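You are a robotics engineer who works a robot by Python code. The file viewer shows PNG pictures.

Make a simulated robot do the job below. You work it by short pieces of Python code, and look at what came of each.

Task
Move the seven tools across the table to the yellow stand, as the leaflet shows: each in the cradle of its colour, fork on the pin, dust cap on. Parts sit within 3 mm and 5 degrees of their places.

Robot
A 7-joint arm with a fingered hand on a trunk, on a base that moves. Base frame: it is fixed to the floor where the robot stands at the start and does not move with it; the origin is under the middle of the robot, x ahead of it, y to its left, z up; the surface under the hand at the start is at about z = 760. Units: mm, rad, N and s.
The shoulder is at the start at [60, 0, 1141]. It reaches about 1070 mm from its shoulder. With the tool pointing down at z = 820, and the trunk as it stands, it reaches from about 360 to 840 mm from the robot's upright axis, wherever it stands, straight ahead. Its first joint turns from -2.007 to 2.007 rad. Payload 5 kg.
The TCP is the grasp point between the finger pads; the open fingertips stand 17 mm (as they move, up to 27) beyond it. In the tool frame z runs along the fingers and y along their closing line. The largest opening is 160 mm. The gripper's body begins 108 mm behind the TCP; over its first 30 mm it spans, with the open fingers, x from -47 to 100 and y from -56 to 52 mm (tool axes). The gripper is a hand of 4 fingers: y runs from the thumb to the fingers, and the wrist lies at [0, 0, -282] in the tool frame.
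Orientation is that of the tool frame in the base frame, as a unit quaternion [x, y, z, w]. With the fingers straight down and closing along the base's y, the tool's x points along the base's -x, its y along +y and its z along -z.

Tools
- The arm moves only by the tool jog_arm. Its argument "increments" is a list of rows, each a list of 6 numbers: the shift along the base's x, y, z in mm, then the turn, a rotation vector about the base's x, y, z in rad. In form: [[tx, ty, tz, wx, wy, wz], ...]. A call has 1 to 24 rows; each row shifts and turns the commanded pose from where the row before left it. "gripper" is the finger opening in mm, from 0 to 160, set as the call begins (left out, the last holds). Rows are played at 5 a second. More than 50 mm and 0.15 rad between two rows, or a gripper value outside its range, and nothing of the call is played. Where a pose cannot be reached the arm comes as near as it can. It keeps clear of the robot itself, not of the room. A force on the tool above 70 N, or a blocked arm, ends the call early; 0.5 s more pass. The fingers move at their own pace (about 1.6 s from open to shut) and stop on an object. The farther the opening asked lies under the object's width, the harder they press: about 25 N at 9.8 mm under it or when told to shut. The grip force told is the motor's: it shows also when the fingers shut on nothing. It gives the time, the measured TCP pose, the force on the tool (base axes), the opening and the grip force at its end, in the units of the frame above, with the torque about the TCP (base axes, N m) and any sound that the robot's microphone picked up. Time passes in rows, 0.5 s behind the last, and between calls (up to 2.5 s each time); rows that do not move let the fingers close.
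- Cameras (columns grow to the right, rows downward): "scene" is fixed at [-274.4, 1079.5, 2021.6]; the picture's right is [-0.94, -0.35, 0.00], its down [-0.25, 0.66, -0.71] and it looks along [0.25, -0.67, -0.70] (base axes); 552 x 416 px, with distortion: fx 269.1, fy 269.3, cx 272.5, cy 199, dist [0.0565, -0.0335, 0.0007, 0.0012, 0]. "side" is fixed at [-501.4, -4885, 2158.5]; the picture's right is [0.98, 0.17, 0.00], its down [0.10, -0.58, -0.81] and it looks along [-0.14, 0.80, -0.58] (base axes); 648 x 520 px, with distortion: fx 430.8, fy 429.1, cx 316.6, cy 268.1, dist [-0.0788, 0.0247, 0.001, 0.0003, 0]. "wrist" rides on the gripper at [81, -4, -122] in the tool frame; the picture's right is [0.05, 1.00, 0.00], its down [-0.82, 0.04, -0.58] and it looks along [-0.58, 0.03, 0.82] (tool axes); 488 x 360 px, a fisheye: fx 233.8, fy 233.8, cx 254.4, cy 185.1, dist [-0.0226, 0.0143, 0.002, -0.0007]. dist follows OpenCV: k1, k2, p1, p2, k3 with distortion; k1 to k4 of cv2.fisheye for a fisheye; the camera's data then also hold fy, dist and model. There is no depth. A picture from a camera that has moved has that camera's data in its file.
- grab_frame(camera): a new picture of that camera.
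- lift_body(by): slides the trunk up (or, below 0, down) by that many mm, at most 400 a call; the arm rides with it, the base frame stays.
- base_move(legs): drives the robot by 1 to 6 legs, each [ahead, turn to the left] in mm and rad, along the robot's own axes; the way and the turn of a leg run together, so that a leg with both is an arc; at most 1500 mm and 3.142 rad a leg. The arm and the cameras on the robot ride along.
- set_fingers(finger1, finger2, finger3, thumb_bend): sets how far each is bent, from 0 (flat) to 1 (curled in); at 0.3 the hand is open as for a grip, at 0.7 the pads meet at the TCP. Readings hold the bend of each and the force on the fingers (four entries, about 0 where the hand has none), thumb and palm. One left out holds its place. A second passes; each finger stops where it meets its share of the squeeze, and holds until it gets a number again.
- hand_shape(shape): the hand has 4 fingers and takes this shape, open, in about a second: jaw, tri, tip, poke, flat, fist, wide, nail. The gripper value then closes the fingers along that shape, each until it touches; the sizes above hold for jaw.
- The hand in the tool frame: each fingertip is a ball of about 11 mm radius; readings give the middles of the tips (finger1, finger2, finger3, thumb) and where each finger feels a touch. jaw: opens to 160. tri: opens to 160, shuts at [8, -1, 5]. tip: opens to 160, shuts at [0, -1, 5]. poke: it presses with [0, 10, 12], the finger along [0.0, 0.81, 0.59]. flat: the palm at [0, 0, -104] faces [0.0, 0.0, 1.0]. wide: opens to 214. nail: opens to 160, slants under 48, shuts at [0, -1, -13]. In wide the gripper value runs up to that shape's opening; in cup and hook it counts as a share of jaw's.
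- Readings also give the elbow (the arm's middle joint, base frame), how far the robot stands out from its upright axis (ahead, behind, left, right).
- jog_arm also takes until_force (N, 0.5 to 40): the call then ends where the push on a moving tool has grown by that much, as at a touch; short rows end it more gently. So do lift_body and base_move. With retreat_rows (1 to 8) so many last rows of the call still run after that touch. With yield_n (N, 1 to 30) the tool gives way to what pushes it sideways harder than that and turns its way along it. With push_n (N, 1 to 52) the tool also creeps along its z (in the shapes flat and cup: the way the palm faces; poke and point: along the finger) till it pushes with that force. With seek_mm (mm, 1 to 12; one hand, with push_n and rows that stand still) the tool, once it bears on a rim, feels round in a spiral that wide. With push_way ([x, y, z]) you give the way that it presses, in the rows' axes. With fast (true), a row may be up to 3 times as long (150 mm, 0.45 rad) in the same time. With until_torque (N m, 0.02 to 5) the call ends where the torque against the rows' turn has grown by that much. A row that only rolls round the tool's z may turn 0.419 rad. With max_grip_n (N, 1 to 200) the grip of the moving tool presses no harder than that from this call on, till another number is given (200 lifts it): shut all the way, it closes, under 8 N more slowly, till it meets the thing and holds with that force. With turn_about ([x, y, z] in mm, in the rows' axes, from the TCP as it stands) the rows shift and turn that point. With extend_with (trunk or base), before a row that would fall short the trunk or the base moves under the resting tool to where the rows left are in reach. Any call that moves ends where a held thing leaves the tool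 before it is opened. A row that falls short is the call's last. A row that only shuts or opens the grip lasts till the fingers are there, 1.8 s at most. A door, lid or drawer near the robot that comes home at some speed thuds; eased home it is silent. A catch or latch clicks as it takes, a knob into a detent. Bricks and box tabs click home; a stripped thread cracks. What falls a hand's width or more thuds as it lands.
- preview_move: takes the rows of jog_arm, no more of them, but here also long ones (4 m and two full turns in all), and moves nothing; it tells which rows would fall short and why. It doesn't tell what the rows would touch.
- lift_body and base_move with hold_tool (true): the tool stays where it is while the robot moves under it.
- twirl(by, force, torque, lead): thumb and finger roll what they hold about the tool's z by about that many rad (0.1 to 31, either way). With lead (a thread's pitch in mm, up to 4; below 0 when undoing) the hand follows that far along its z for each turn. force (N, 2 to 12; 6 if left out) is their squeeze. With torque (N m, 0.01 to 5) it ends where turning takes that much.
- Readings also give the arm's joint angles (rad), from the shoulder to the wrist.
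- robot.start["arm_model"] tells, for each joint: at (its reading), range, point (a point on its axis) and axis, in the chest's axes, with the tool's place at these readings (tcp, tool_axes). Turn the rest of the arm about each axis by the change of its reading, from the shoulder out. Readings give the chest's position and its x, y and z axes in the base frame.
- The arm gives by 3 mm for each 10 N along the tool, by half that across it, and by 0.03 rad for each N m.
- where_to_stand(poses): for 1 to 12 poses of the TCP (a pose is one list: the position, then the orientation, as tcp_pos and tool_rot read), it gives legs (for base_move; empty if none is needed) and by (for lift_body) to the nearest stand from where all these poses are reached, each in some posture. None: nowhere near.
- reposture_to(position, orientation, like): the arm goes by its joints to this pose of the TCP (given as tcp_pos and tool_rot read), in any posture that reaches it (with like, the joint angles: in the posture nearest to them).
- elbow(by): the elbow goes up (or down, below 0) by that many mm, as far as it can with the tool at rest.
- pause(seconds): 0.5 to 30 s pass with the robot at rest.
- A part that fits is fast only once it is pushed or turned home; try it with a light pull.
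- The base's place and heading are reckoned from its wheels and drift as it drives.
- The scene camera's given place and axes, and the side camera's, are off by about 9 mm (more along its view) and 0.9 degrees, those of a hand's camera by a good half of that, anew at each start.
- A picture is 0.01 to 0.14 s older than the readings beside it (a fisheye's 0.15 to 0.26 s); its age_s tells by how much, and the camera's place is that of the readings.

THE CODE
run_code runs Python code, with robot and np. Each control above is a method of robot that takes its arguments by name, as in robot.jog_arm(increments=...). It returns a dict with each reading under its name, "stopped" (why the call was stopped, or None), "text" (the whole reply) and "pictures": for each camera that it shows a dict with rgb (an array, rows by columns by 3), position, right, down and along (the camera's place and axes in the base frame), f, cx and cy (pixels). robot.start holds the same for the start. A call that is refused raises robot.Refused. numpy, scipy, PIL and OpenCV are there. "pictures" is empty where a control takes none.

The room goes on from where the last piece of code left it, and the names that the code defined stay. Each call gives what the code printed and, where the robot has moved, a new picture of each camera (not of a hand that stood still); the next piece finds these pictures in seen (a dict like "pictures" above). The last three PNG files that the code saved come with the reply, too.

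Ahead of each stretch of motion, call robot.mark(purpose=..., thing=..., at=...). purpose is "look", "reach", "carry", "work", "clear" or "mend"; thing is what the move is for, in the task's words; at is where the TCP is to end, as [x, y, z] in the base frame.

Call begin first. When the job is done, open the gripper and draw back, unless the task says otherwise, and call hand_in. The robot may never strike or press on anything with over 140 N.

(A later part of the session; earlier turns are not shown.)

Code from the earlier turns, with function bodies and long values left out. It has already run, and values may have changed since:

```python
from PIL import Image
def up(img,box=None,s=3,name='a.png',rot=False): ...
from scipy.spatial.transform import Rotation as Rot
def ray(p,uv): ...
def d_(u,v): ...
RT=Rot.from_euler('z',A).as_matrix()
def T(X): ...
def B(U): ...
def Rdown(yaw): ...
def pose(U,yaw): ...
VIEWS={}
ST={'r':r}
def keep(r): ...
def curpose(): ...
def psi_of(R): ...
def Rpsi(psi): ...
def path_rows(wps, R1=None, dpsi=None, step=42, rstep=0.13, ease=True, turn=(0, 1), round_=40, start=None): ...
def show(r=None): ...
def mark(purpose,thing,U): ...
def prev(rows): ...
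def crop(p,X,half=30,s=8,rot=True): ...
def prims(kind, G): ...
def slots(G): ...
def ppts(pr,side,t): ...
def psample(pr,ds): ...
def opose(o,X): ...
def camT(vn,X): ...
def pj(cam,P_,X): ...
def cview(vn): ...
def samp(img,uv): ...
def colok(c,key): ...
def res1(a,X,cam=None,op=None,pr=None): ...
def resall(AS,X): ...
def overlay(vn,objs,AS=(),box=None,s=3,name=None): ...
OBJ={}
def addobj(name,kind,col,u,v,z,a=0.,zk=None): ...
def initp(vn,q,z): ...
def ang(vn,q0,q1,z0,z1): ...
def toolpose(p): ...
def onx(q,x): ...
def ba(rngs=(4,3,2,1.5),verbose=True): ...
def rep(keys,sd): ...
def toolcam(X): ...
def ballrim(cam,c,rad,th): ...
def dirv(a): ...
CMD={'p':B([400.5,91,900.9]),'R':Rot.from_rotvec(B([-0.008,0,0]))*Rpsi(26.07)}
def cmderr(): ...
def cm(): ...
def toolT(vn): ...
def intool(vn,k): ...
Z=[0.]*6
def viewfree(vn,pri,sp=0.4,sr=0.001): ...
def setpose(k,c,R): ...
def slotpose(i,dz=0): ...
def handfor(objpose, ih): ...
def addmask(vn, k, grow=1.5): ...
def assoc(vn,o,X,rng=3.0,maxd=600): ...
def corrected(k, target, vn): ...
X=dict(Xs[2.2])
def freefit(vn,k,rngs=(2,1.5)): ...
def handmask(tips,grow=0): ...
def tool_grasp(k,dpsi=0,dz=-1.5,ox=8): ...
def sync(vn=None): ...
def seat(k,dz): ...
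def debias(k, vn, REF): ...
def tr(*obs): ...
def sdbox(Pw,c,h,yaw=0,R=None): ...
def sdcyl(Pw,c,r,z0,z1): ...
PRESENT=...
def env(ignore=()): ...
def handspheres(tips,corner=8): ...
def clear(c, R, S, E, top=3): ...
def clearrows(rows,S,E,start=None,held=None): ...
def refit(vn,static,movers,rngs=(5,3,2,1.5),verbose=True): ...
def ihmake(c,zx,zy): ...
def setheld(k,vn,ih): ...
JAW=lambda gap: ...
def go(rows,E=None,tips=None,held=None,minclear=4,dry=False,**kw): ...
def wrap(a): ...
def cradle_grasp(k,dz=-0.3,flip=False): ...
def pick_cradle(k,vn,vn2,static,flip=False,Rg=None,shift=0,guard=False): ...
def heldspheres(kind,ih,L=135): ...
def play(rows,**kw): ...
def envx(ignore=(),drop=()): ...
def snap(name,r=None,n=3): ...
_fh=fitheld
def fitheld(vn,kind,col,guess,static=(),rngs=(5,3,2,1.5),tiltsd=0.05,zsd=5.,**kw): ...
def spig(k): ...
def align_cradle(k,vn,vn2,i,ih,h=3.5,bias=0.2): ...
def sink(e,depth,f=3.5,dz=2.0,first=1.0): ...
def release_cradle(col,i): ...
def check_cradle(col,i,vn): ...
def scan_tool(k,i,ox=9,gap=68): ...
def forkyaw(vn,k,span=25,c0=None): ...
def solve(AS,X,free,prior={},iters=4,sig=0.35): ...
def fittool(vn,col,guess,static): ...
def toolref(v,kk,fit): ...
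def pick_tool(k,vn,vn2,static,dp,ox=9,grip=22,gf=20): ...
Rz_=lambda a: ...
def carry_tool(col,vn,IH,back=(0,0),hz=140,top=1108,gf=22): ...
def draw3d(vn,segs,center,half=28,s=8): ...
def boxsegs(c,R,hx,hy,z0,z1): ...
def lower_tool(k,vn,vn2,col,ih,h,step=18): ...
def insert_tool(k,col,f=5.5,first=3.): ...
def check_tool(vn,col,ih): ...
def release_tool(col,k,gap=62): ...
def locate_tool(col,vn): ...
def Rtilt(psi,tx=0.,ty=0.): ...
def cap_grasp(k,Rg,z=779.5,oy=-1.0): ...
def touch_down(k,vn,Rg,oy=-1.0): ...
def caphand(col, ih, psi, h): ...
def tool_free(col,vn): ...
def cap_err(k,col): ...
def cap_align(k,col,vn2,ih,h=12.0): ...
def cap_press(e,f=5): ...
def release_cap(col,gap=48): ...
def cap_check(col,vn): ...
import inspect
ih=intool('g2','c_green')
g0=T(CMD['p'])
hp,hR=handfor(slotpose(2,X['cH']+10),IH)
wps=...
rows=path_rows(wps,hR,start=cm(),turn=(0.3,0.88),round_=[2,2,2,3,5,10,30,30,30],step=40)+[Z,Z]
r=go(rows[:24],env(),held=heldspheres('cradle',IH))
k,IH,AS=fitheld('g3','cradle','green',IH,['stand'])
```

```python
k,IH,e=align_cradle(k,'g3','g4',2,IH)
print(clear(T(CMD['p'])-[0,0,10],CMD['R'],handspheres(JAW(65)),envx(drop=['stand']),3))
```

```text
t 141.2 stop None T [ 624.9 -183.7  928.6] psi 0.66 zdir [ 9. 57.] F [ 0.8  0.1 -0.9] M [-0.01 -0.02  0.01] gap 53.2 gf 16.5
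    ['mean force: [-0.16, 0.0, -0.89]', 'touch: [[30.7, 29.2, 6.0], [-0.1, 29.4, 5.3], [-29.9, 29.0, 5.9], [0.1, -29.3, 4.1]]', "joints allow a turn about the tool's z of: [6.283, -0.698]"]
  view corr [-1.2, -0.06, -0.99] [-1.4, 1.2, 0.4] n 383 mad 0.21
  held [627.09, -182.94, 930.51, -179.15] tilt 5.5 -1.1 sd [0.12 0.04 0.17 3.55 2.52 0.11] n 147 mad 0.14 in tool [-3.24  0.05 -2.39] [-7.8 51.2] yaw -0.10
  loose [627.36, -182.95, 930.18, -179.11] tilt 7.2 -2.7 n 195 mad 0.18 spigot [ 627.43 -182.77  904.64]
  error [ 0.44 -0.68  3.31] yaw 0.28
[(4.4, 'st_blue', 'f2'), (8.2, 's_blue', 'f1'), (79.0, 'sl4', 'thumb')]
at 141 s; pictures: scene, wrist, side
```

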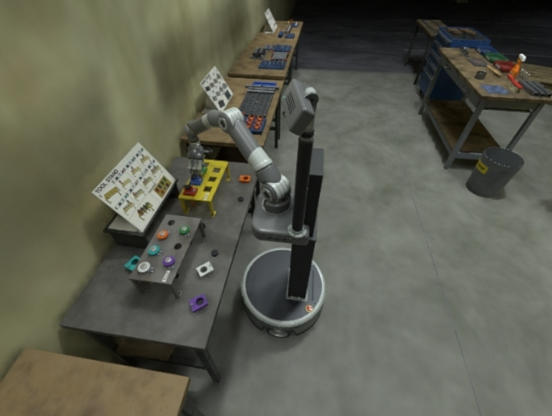

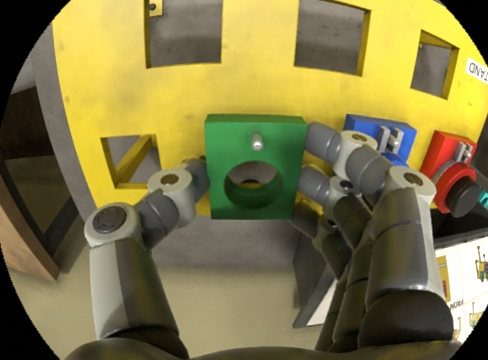

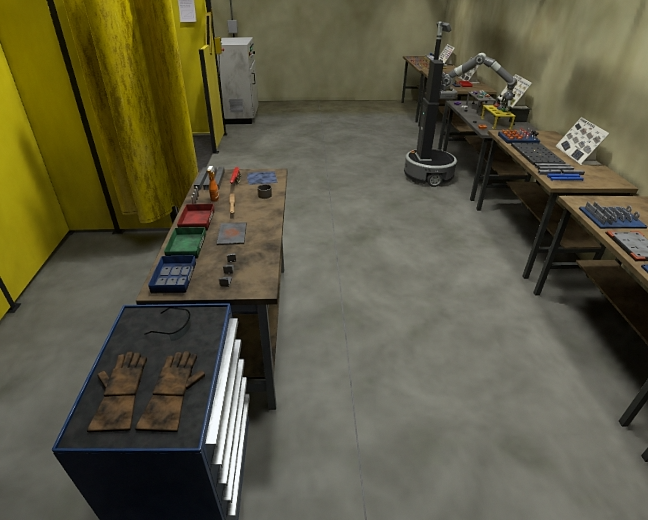

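```python
r=sink(e,e[2]+8)
snap('g5'); k,IH,AS=fitheld('g5','cradle','green',IH,['stand']); print(spig(k)-slotpose(2)[0])
```

```text
t 143.3 stop stopped in row 7: the force on the tool changed by as much as was asked; the commanded pose now lies on the row's line, as far along as the tool got T [ 624.8 -183.2  920.7] psi 0.66 zdir [ 9. 57.] F [-0.1 -0.2  0.5] M [-0.03  0.01 -0.02] gap 53.2 gf 16.0
    ['touch: [[30.0, 29.4, 6.6], [0.0, 28.8, 4.9], [-30.1, 29.3, 6.4], [0.1, -30.9, 4.5]]', "joints allow a turn about the tool's z of: [6.283, -0.873]", "stopped in row 7: the force on the tool changed by as much as was asked; the commanded pose now lies on the row's line, as far along as the tool got"]
[5.4, 5.3, 5.4, 0.0, 17.3, 0.0] [[30.0, 29.4, 6.6], [0.0, 28.8, 4.9], [-30.1, 29.3, 6.4], [0.1, -30.9, 4.5]]
  view corr [-2.14, -0.19, -0.69] [-3.1, 1.9, 0.4] n 383 mad 0.22
  held [627.09, -182.55, 922.32, -179.04] tilt 2.1 -4.8 sd [0.13 0.04 0.2  4.29 3.04 0.12] n 135 mad 0.19 in tool [-3.39  0.15 -2.21] [-3.3 51.6] yaw -0.28
  loose [627.27, -182.56, 922.09, -179.04] tilt 2.8 -6.2 n 173 mad 0.20 spigot [ 627.43 -182.49  896.55]
[ 0.44 -0.4  -4.78]
at 143 s; pictures: scene, wrist, side
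```

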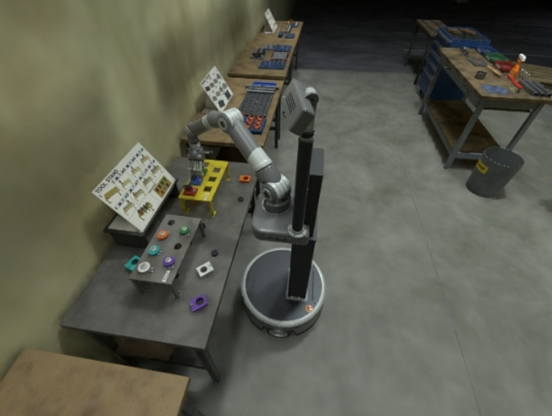

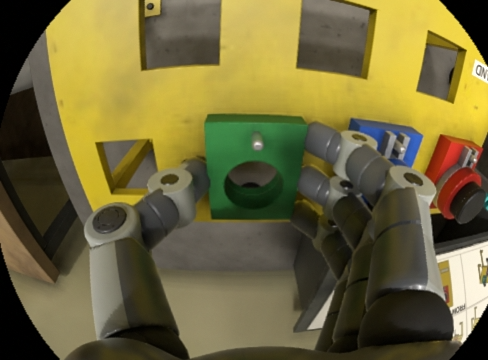

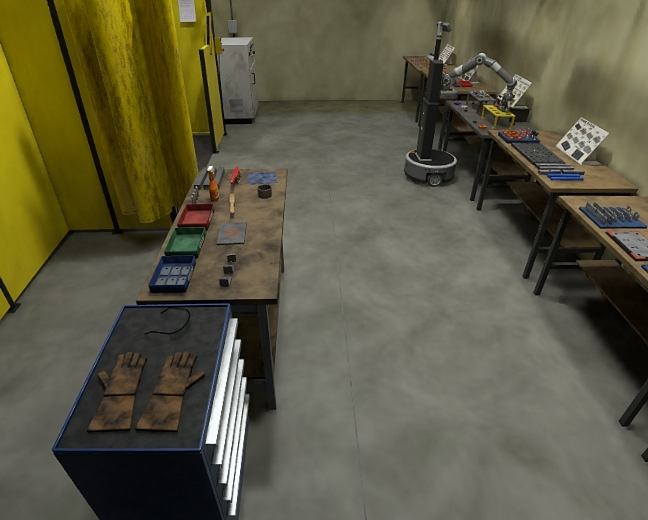

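```python
release_cradle('green',2)
snap('g6'); AS=check_cradle('green',2,'g6')
scan_tool('t_green',2)
```

```text
t 144.8 stop None T [ 625.7 -184.4  921.1] psi 0.66 zdir [ 9. 57.] F [ 0.5 -0.7 -0.2] M [ 0.04 -0.01  0.02] gap 63.7 gf 0.2
    ['mean force: [0.73, -1.51, 0.26]', 'touch: [-, [-1.1, 69.5, -9.7], -, -]', "joints allow a turn about the tool's z of: [6.283, -0.873]"]
[None, [-1.1, 69.5, -9.7], None, None]
  seated? [ 0.16 -0.25  0.77] tilt 0.6 6.3 yaw 0.34 n 195 mad 0.22
  flat fit [ 0.63 -0.24  0.  ] yaw 0.33 mad 0.27
-40 -87 [(6.8, 't_orange', 'f1')] [(10.3, 'st_blue', 'f1')]
-30 -77 [(12.0, 't_orange', 'f2')] [(7.0, 'st_blue', 'f1')]
-20 -67 [(7.6, 't_orange', 'f2')] [(6.6, 'st_blue', 'f1')]
-10 -57 [(7.3, 't_orange', 'f2')] [(9.3, 'st_blue', 'f1')]
0 -47 [(3.3, 't_orange', 'f3')] [(11.8, 'st_blue', 'f2')]
10 -37 [(-2.8, 't_orange', 'f3')] [(10.0, 'st_blue', 'f2')]
at 145 s; pictures: scene, wrist, side
```

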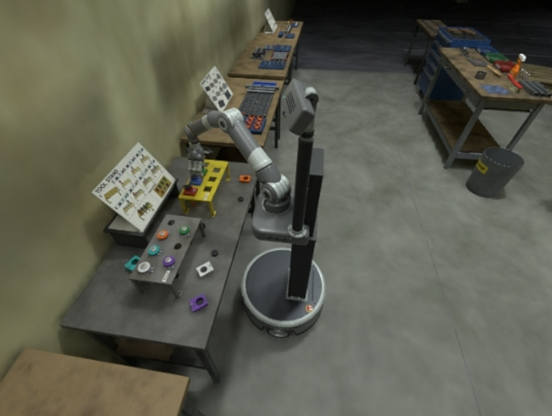

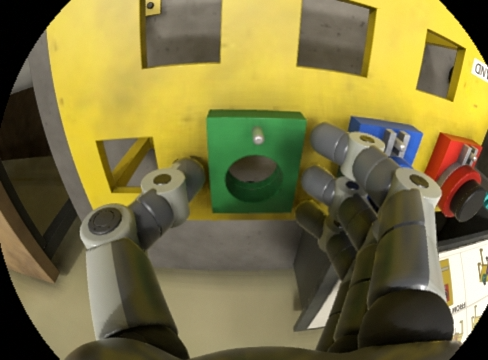

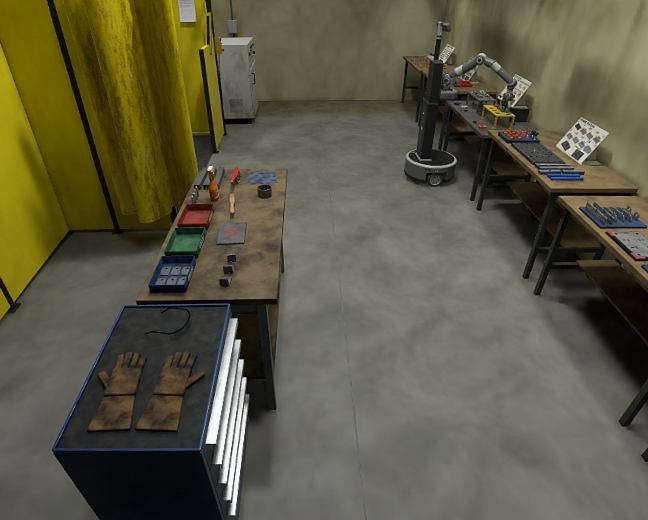

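```python
print([k for k in VIEWS.keys()])
up(VIEWS['g6']['rgb'],(290,105,450,265),6,'a.png',True)
up(VIEWS['g6']['rgb'],(70,140,230,300),6,'b.png',True)
print(VIEWS['g6'].keys())
```

```text
['start', 'b1', 'b2', 'a1', 'a2', 'a3', 'a4', 'a5', 'a6', 'r1', 'r2', 'r3', 'r4', 'r5', 't1', 't2', 't3', 't4', 't5', 't6', 'c1', 'c2', 'c3', 'c4', 'c5', 'c6', 'c7', 'd1', 'd2', 'd2g', 'd3', 'd4', 'd5', 'd6', 'e1', 'e2', 'e2g', 'e3', 'e4', 'e5', 'e6', 'f1', 'f2', 'f3', 'f4', 'f5', 'f6', 'f7', 'f8', 'g1', 'g2', 'g2g', 'g3', 'g4', 'g5', 'g6']
dict_keys(['position', 'right', 'down', 'along', 'f', 'cx', 'cy', 'fy', 'dist', 'model', 'age_s', 'rgb', 'noise', 'rd', 'mask', 'skip', '_f', '_R', '_p'])
at 145 s; pictures: a.png, b.png
```

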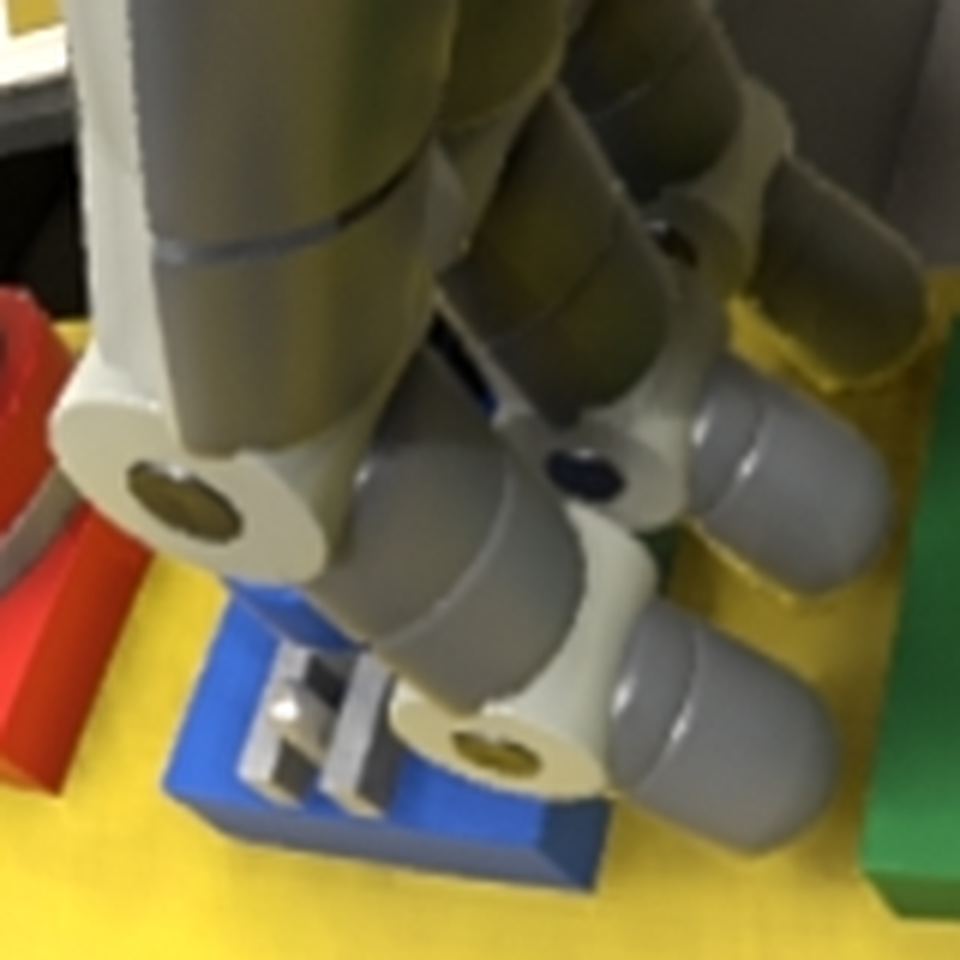

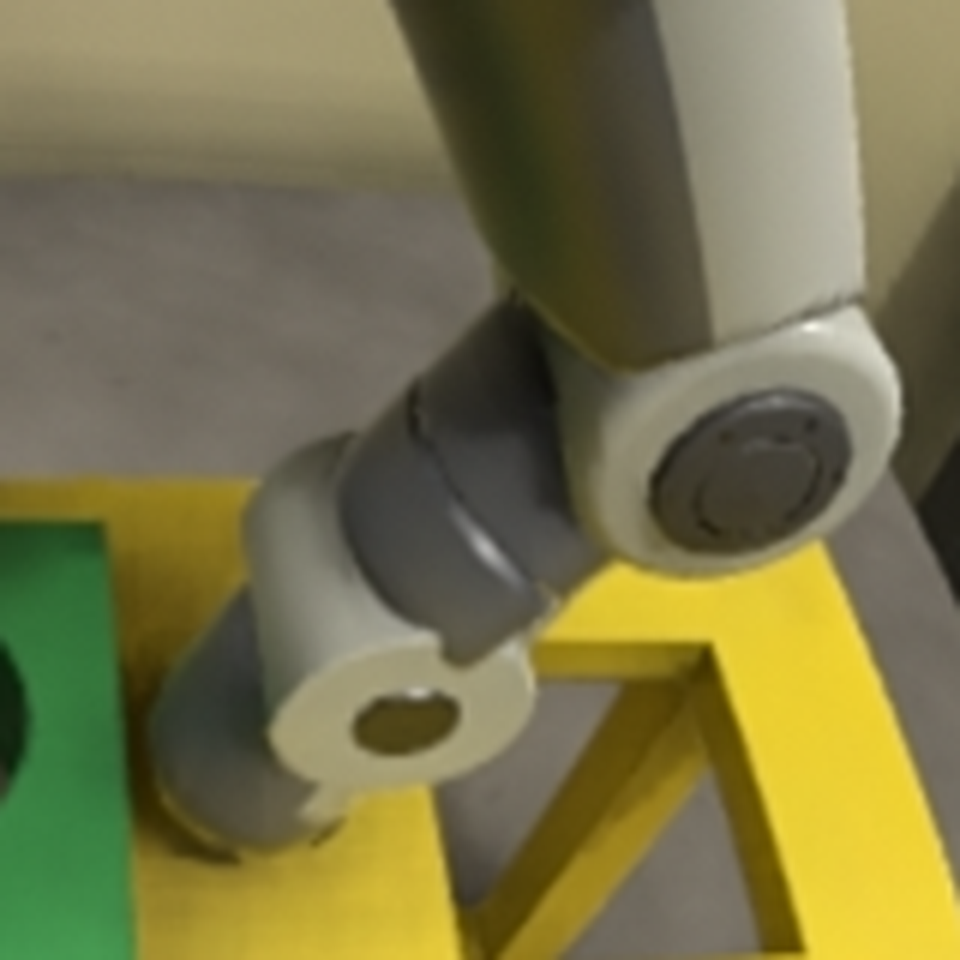

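```python
def toolray(vn,uv):
    p=VIEWS[vn]; c,R=toolpose(p); d=T(ray(p,np.array([uv],float))[0]); o=T(p['position'])
    return R.T@(o-c),R.T@d
from scipy.optimize import least_squares
obs=[((367.2,139.3),30),((352.5,186.2),0),((338,224.5),-30)]
def res(q):
    out=[]
    for uv,x in obs:
        o,d=toolray('g6',uv); P_=np.array([x+q[0],q[1],q[2]])-o; out+=list(P_-d*(P_@d)/(d@d))
    return out
s=least_squares(res,[10,55,-20]); print(s.x,np.abs(s.fun).max())
def atx(vn,uv,x):
    o,d=toolray(vn,uv); return o+d*(x-o[0])/d[0]
for x in(39,41,43): print('f1 distal',atx('g6',(367.2,139.3),x),'middle',atx('g6',(419.2,181.7),x))
for x in(11,13,15): print('th distal',atx('g6',(162.2,179.7),x),'middle',atx('g6',(104.7,221.7),x))
# rims
for nm,uv,x in[('f1 d out',(450-390/6,265-712/6),41),('f1 d in',(450-607/6,265-785/6),41),('f1 m out',(450-52/6,265-425/6),42),('f1 m in',(450-328/6,265-555/6),42),('th d out',(230-535/6,300-690/6),13),('th d in',(230-272/6,300-738/6),13),('th m out',(230-900/6,300-420/6),13)]:
    print(nm,atx('g6',uv,x))
print(ST['r']['fingertips'],ST['r'].keys())
```

```text
[ 10.57  55.07 -21.06] 0.34060142402618254
f1 distal [ 39.    57.41 -17.63] middle [ 39.    66.68 -56.37]
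f1 distal [ 41.    54.44 -22.68] middle [ 41.    63.26 -59.56]
f1 distal [ 43.    51.47 -27.74] middle [ 43.    59.84 -62.75]
th distal [ 11.   -51.09 -22.6 ] middle [ 11.   -69.77 -58.2 ]
th distal [ 13.   -49.74 -25.48] middle [ 13.   -67.88 -60.05]
th distal [ 15.   -48.4  -28.35] middle [ 15.  -66.  -61.9]
f1 d out [ 41.    62.18 -28.87]
f1 d in [ 41.    45.38 -18.7 ]
f1 m out [ 42.    68.79 -68.88]
f1 m in [ 42.    52.2  -55.67]
th d out [ 13.   -60.36 -31.09]
th d in [ 13.   -37.88 -22.15]
th m out [ 13.   -78.88 -67.24]
[[29.4, 42.3, 6.3], [-0.6, 41.4, 6.3], [-30.0, 41.6, 5.3], [0.7, -44.4, 4.1]] dict_keys(['stopped', 'text', 't', 'tcp_pos', 'tool_rot', 'force', 'mean force', 'ft_torque', 'finger_gap', 'grip_force', 'shape', 'bend', 'finger forces', 'fingertips', 'touch', 'joint angles', 'elbow', "joints allow a turn about the tool's z of", 'trunk travel left (down, up)', 'robot x, y, heading', 'stands out', 'chest position', 'chest axes', 'pictures'])
at 145 s; pictures: none, as the robot has not moved
```

```python
c,R=toolT('g6'); P_=c+R@np.array([-1.1,69.5,-9.7]); print(c,P_,opose(OBJ['st_blue'],X)[0],env()['st_blue'](P_[None]), env()['s_blue'](P_[None]))
print(ST['r']['finger forces'],ST['r']['bend'])
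r=keep(robot.grab_frame(camera='wrist')) if False else None
for nm,q in[('knuckle',[0,55,-21]),('mid',[0,48,-8]),('tip',[0,41.4,6.3]),('mk',[0,63.5,-59.5])]:
    P_=c+R@np.array(q); print(nm,P_,env()['st_blue'](P_[None]),env()['s_blue'](P_[None]))
```

```text
[ 624.84 -182.95  920.99] [ 625.   -114.1   934.59] [625.56 -89.42 935.55] [-0.96] [17.56]
[0.0, 1.2, 0.0, 0.0, 0.0, 0.1] [0.54, 0.54, 0.54, 0.54]
knuckle [ 623.99 -129.23  945.04] [16.95] [30.39]
mid [ 624.18 -135.48  931.67] [20.29] [23.23]
tip [ 624.38 -141.27  917.02] [26.06] [23.82]
mk [ 623.55 -122.91  983.96] [37.48] [67.16]
at 145 s; pictures: none, as the robot has not moved
```

```python
ims=[]
for vn in['d1','g1','g2g','f5']:
    im=Image.fromarray(VIEWS[vn]['rgb']).crop((70,100,460,280)).resize((390*3,180*3),Image.LANCZOS); ims.append(np.array(im))
Image.fromarray(np.vstack(ims[:2])).save('a.png'); Image.fromarray(np.vstack(ims[2:])).save('b.png')
```

```text
at 145 s; pictures: a.png, b.png
```

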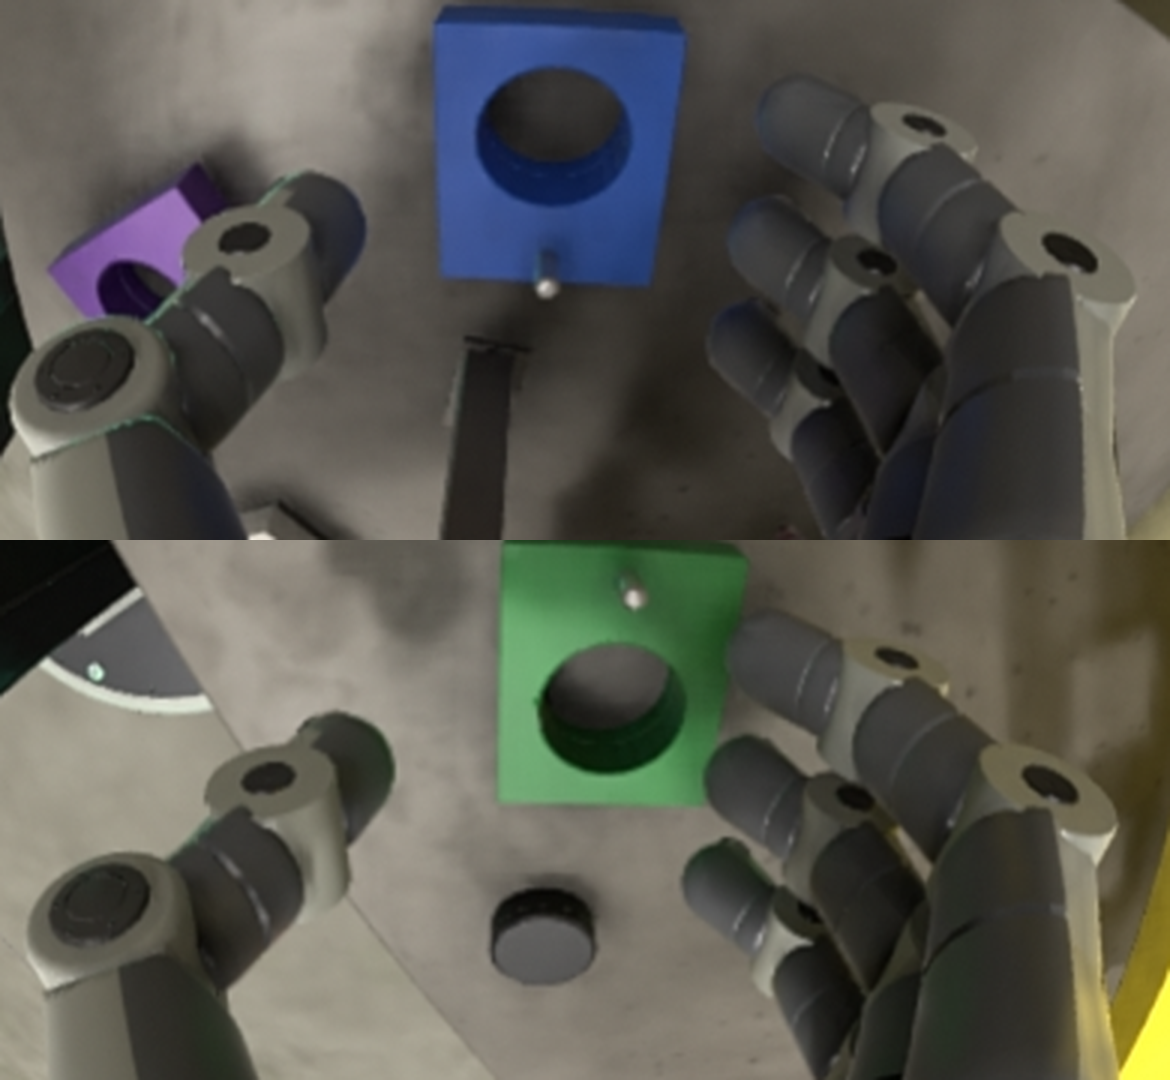

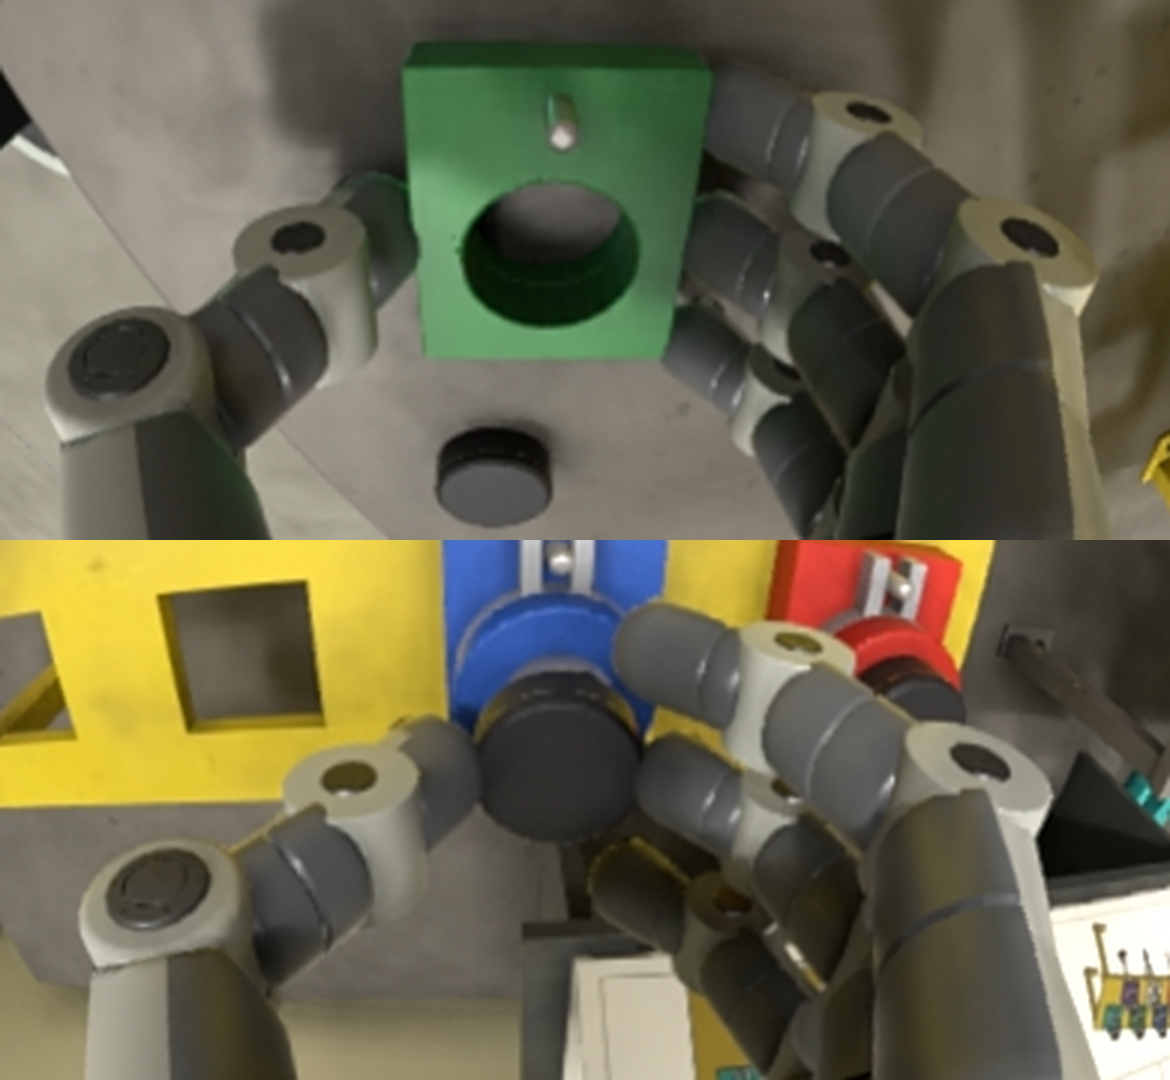

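```python
D={'d1':[(377.7,141.7),(426,184),(151.3,179.3),(98,222.7)],'g1':[(368.7,139.3),(420,181.7),(159.3,179.3),(103.3,221)],'g6':[(367.2,139.3),(419.2,181.7),(162.2,179.7),(104.7,221.7)],'g2g':[(359.3,137.3),(413,178.7),(169.3,179.3),(109.3,219.3)],'f5':[(336,134.7),(396.7,174.3),(186.3,179.3),(122.3,216.3)]}
for vn,(a,b,c_,d) in D.items():
    print(vn,atx(vn,a,40.57)[1:],atx(vn,b,41.)[1:],atx(vn,c_,12.3)[1:],atx(vn,d,14)[1:])
for x in(37,38,39,40): print(x,atx('g6',D['g6'][0],x)[1:],atx('g6',(352.5,186.2),x-30)[1:],atx('g6',(338,224.5),x-60)[1:])
# silhouette check of the tips: project the tip balls
p=VIEWS['g6']; c,R=toolpose(p)
```

```text
d1 [ 60.91 -22.99] [ 66.34 -60.92] [-56.78 -24.5 ] [-70.25 -62.12]
g1 [ 56.13 -21.32] [ 63.77 -59.52] [-52.03 -24.2 ] [-67.93 -60.67]
g6 [ 55.08 -21.6 ] [ 63.26 -59.56] [-50.21 -24.47] [-66.94 -60.98]
g2g [ 50.97 -20.21] [ 61.01 -57.64] [-46.26 -23.84] [-65.26 -59.17]
f5 [ 37.76 -20.34] [ 53.6  -55.25] [-36.78 -23.22] [-59.36 -56.39]
37 [ 60.39 -12.57] [ 58.47 -15.37] [ 56.76 -17.5 ]
38 [ 58.9 -15.1] [ 57.62 -16.83] [ 56.17 -18.51]
39 [ 57.41 -17.63] [ 56.76 -18.29] [ 55.58 -19.52]
40 [ 55.93 -20.16] [ 55.91 -19.75] [ 54.99 -20.54]
at 145 s; pictures: none, as the robot has not moved
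```

```python
_hs_old=handspheres
def handspheres(tips,corner=8,back=7.):
    S=[]
    for i,t in enumerate(tips):
        t=np.array(t,float); sg=1 if i<3 else -1
        if i<3:
            if t[1]>100: ch=[t,[t[0],t[1]-22,t[2]-28],[t[0],78,-68],[t[0],42,-112]]
            else: ch=[t,[t[0],t[1]+13.5+(41.6-t[1])*0.2,-21+(t[2]-6)],[t[0],63.3+(t[1]-41.6)*0.45,-59.5-(t[1]-41.6)*0.18],[t[0],42,-112]]
            rad=[11,11.3,13,14]
        else: ch=[t,[t[0],-50.2+(t[1]+44.4)*0.84,-24.5+(t[2]-4)],[t[0],-67+(t[1]+44.4)*0.46,-61+(t[1]+44.4)*0.25],[t[0],-42,-112]]; rad=[12.5,13,14.5,15]
        ch=np.array(ch,float)
        for a in range(3):
            d=ch[a+1]-ch[a]; n=np.array([0,-d[2],d[1]])*sg; n/=np.linalg.norm(n)
            for s in np.linspace(0,1,7):
                c=ch[a]*(1-s)+ch[a+1]*s; rr=rad[a]*(1-s)+rad[a+1]*s; S.append(list(c)+[rr,i])
                b=back*(min(1,s/0.85) if a==0 else (1-s)*0.7 if a==1 else 0)*(1 if i<3 else 0.7)
                if b>0.5: S.append(list(c+n*b)+[rr,i])
    O=_hs_old(JAW(60),corner); return np.vstack([np.array(S),O[O[:,4]>=4]])
c,R=toolT('g6'); print(clear(c,Rot.from_matrix(RT@R),handspheres(ST['r']['fingertips']),env(),4))
def scan_tool(k,i,ox=9,gap=64,rel=58,dps=(-50,-40,-30,-20,-10,0,10,20)):
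    E={a:b for a,b in env([k]).items() if a not in('rack','rl1','rl2','rl3','rl4')}
    col=OBJ[k]['col']; E2={a:b for a,b in env(['s_'+col]).items() if a!='stand'}
    for dp in dps:
        g,psi=tool_grasp(k,dp,-0.5,ox); c=slotpose(i,X['cT']+19.5)[0]; Rm=RT.T@Rpsi(dp).as_matrix()
        print(dp,round(psi),clear(g,Rpsi(psi),handspheres(JAW(gap)),E,1),clear(c-Rm[:,0]*ox,Rpsi(dp),handspheres(JAW(rel)),E2,1))
scan_tool('t_green',2)
```

```text
[(-1.3, 'st_blue', 'f2'), (-0.1, 'stand', 'thumb'), (1.1, 's_green', 'f2'), (6.5, 's_blue', 'f1')]
-50 -97 [(4.1, 't_orange', 'f1')] [(15.5, 'st_blue', 'f1')]
-40 -87 [(7.1, 't_orange', 'f1')] [(8.8, 'st_blue', 'f1')]
-30 -77 [(10.7, 't_orange', 'f1')] [(4.2, 'st_blue', 'f1')]
-20 -67 [(7.4, 't_orange', 'f2')] [(0.9, 'st_blue', 'f1')]
-10 -57 [(7.6, 't_orange', 'f2')] [(2.8, 'st_blue', 'f1')]
0 -47 [(4.0, 't_orange', 'f3')] [(5.7, 'st_blue', 'f2')]
10 -37 [(-1.3, 't_orange', 'f3')] [(3.6, 'st_blue', 'f2')]
20 -27 [(-3.0, 't_orange', 'f3')] [(0.6, 'st_blue', 'f3')]
at 145 s; pictures: none, as the robot has not moved
```

```python
sync('g6'); g0=T(CMD['p']); dp=-40
g,psi=tool_grasp('t_green',dp,-0.5,9); h=g+[0,0,36]
st=(CMD['p']+[0,0,40],CMD['R'])
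up_=[[0,0,6,0,0,0],[0,0,13,0,0,0],[0,0,21,0,0,0]]
g1=T(st[0])
rows=up_+path_rows([[g1[0],g1[1],992],[h[0],h[1]-30,992],h],Rpsi(psi),start=st,turn=(0.05,0.9),round_=[25,25],step=48)+[Z,Z]
print(clearrows(rows[3:],handspheres(JAW(64)),env(),start=st))
mark('reach','green tool',g)
r=go(rows,gripper=64)
snap('h1'); AS=refit('h1',['t_orange','t_purple'],['t_green'])
```

```text
(22.9, 'st_blue', 'f2', 0)
plan 21 rows; every row is in reach ; clear (99,)
t 149.1 stop None T [528.2 299.4 974. ] psi -87.28 zdir [-2. -1.] F [-0.1 -0.5 -0.2] M [ 0.01 -0.01  0.02] gap 64.1 gf 0.1
    ['mean force: [0.19, 0.49, 0.27]', "joints allow a turn about the tool's z of: [5.061, -3.491]"]
   meas-cmd [ 1.24 -0.53  1.49] [-1.3  1.5 -4.4]
  view corr [-0.41, -1.02, -0.0] [0.3, -1.5, -0.5] n 302 mad 0.30
   t_green [525.23, 308.64, 132.7] moved [-0.76 -0.26] n 147 in tool [ 7.93 -1.91 37.07]
at 149 s; pictures: scene, wrist, side
```

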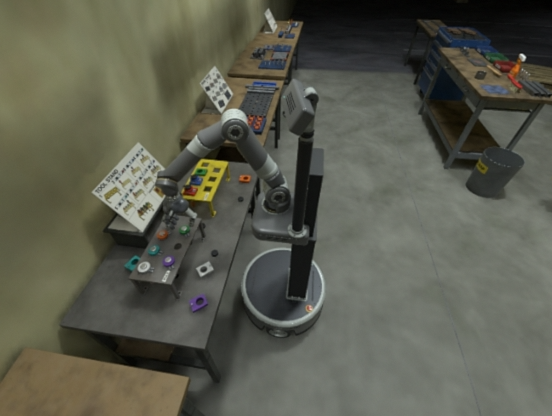

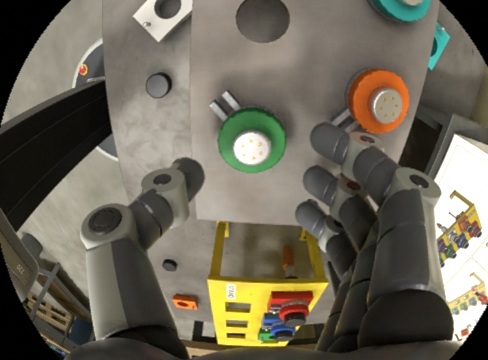

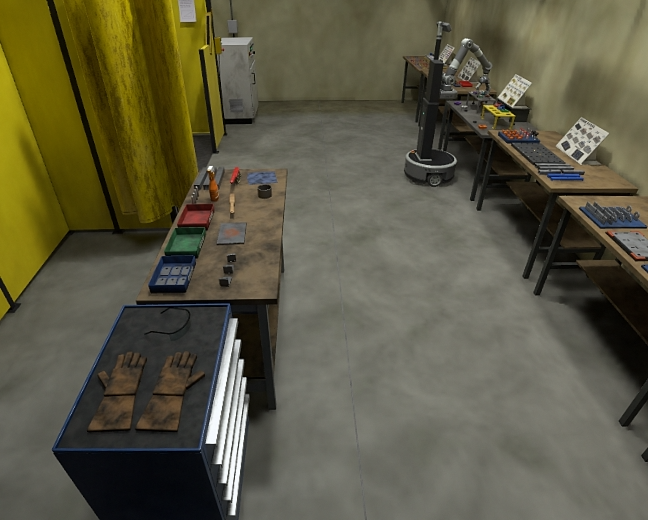

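```python
k,IH,REF,AS=pick_tool('t_green','h1','h2',['t_orange','t_purple'],dp)
print(IH[0], Rot.from_matrix(IH[1]@np.diag([1,-1,-1])).as_rotvec())
up(VIEWS['h2g']['rgb'],(170,80,340,240),6,'z.png',True)
```

```text
t 150.4 stop None T [526.5 297.7 935.1] psi -87.28 zdir [-3.  0.] F [ 0.5 -0.4 -0.5] M [ 0.    0.01 -0.02] gap 64.1 gf 0.0
    ["joints allow a turn about the tool's z of: [4.887, -3.665]"]
   meas-cmd [ 0.37 -1.97 -0.91] [0.2 2.8 0.3]
  view corr [-0.68, -0.41, 1.98] [-0.8, -0.4, -0.3] n 292 mad 0.27
   t_green [525.52, 308.95, 133.01] moved [0.29 0.32] n 155 in tool [ 9.18  1.4  -0.42]
t 151.7 stop None T [526.1 297.6 934.9] psi -87.28 zdir [-3.  0.] F [-1.3 -0.3 -1. ] M [-0.01 -0.01  0.01] gap 41.4 gf 19.9
    ['mean force: [-0.13, -0.25, 0.27]', 'touch: [[25.9, 23.0, 6.0], [1.6, 27.2, 5.5], -, [1.5, -21.1, 4.2]]', "joints allow a turn about the tool's z of: [4.887, -3.665]"]
[[30.2, 30.2, 6.5], [-0.3, 35.3, 5.6], [-30.2, 24.2, 4.0], [0.4, -31.6, 4.1]] [4.4, 7.1, 0.0, 0.1, 12.7, 0.1]
  view corr [-0.79, -0.02, 0.35] [0.2, -0.5, -0.1] n 142 mad 0.19
  held [526.6, 307.48, 934.64, 133.1] tilt -52.1 14.7 sd [0.06 0.17 0.26 5.23 6.24 1.5 ] n 110 mad 0.49 in tool [7.93 2.63 0.61] [50. 16.] yaw -40.38
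  tool [526.68, 307.28, 934.39, 133.34] tilt -54.9 25.9 n 125 prong pts 16 mad 0.33 in tool [7.73 2.7  0.86] [52.3 27.3] yaw -40.62
[7.73 2.7  0.86] [-0.    0.   -0.71]
at 152 s; pictures: scene, wrist, side, z.png
```

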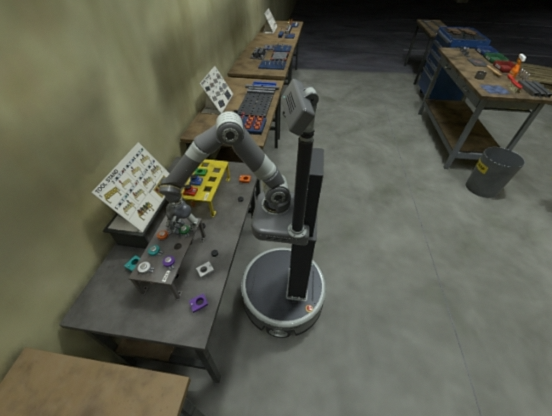

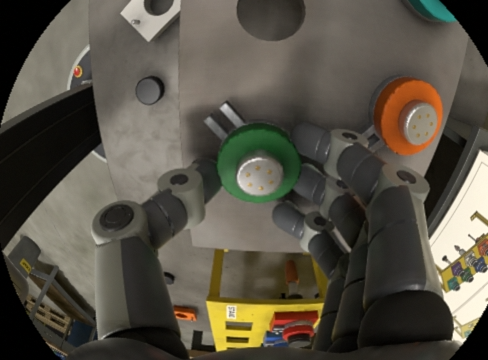

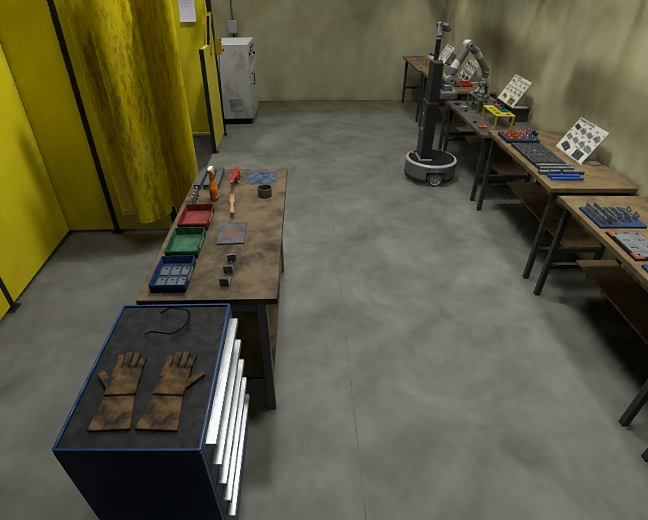

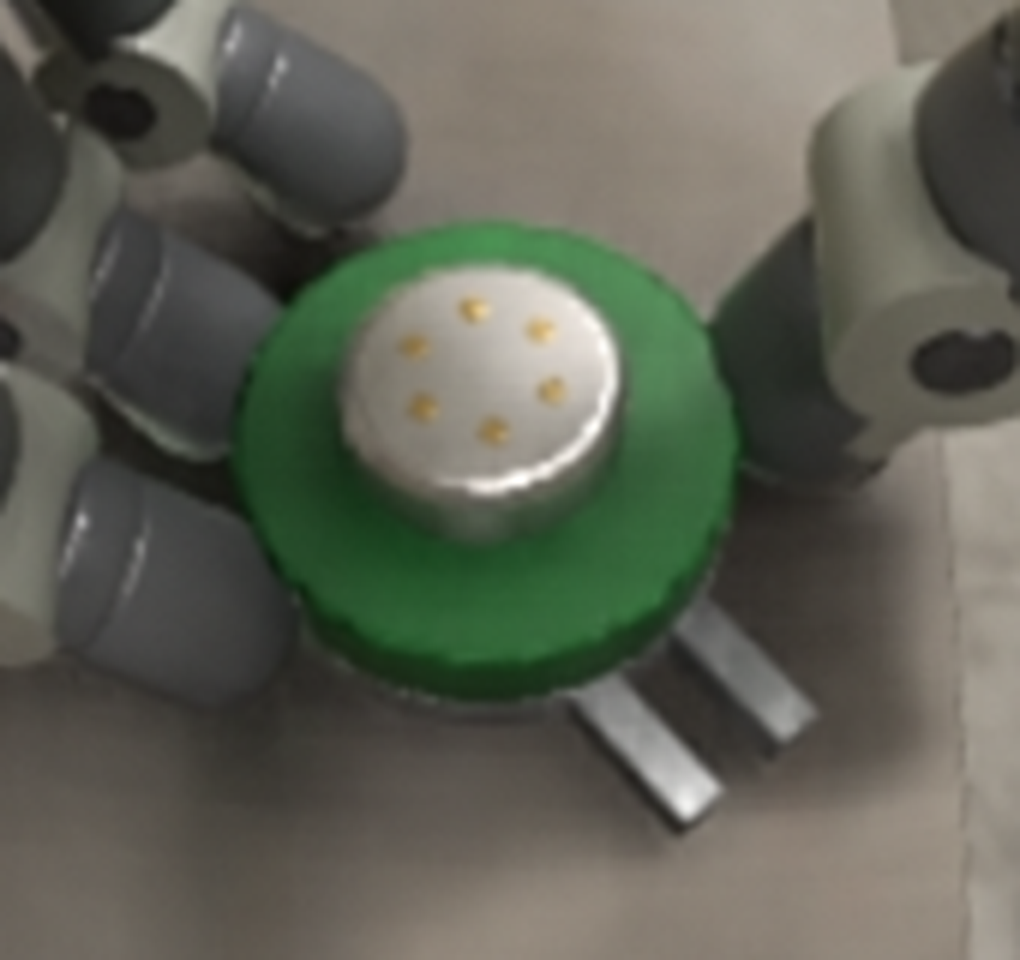

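```python
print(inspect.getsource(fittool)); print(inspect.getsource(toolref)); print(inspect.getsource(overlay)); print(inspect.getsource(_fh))
overlay('h2g',[OBJ[k]],AS,box=(185,85,325,225),s=7,name='a.png')
up(VIEWS['h2']['rgb'],(170,80,340,240),6,'b.png',True)
```

```text
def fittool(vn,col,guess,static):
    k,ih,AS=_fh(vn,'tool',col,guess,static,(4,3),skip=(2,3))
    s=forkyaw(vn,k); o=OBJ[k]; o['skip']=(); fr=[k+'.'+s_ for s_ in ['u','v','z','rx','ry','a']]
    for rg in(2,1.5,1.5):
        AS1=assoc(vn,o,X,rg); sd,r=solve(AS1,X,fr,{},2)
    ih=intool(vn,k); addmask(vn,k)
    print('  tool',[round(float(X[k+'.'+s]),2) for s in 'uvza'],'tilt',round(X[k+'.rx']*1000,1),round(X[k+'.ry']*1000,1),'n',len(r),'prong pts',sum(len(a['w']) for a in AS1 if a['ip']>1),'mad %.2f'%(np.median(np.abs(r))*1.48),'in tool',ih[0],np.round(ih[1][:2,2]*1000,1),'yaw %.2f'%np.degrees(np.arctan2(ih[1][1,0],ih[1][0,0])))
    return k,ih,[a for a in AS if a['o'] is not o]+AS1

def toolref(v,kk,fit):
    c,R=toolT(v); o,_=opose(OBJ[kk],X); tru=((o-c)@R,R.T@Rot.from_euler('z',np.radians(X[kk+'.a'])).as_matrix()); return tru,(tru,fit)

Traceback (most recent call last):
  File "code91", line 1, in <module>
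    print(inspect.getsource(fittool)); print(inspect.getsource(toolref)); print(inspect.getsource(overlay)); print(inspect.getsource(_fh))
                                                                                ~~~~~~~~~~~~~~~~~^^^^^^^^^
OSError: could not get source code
at 152 s; pictures: none, as the robot has not moved
```

```python
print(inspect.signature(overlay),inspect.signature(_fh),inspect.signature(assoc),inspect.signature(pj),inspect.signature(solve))
overlay('h2g',[OBJ[k]],AS,box=(185,85,325,225),s=7,name='a.png')
up(VIEWS['h2']['rgb'],(170,80,340,240),6,'b.png',True)
print({a:round(float(b),2) for a,b in X.items() if '.' not in a})
```

```text
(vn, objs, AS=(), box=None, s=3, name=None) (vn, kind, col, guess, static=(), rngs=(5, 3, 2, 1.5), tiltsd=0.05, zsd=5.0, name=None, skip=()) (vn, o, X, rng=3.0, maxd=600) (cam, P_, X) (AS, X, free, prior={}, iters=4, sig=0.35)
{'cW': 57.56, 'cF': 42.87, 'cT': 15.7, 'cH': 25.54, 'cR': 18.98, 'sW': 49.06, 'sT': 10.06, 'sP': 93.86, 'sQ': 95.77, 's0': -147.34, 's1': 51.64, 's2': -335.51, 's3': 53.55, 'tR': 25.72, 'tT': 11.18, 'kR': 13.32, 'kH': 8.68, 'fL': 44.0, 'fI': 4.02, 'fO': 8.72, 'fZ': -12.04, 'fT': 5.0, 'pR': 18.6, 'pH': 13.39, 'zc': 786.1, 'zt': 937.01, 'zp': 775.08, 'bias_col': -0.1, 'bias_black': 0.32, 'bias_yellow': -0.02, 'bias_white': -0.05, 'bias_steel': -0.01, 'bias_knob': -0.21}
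at 152 s; pictures: a.png, b.png
```

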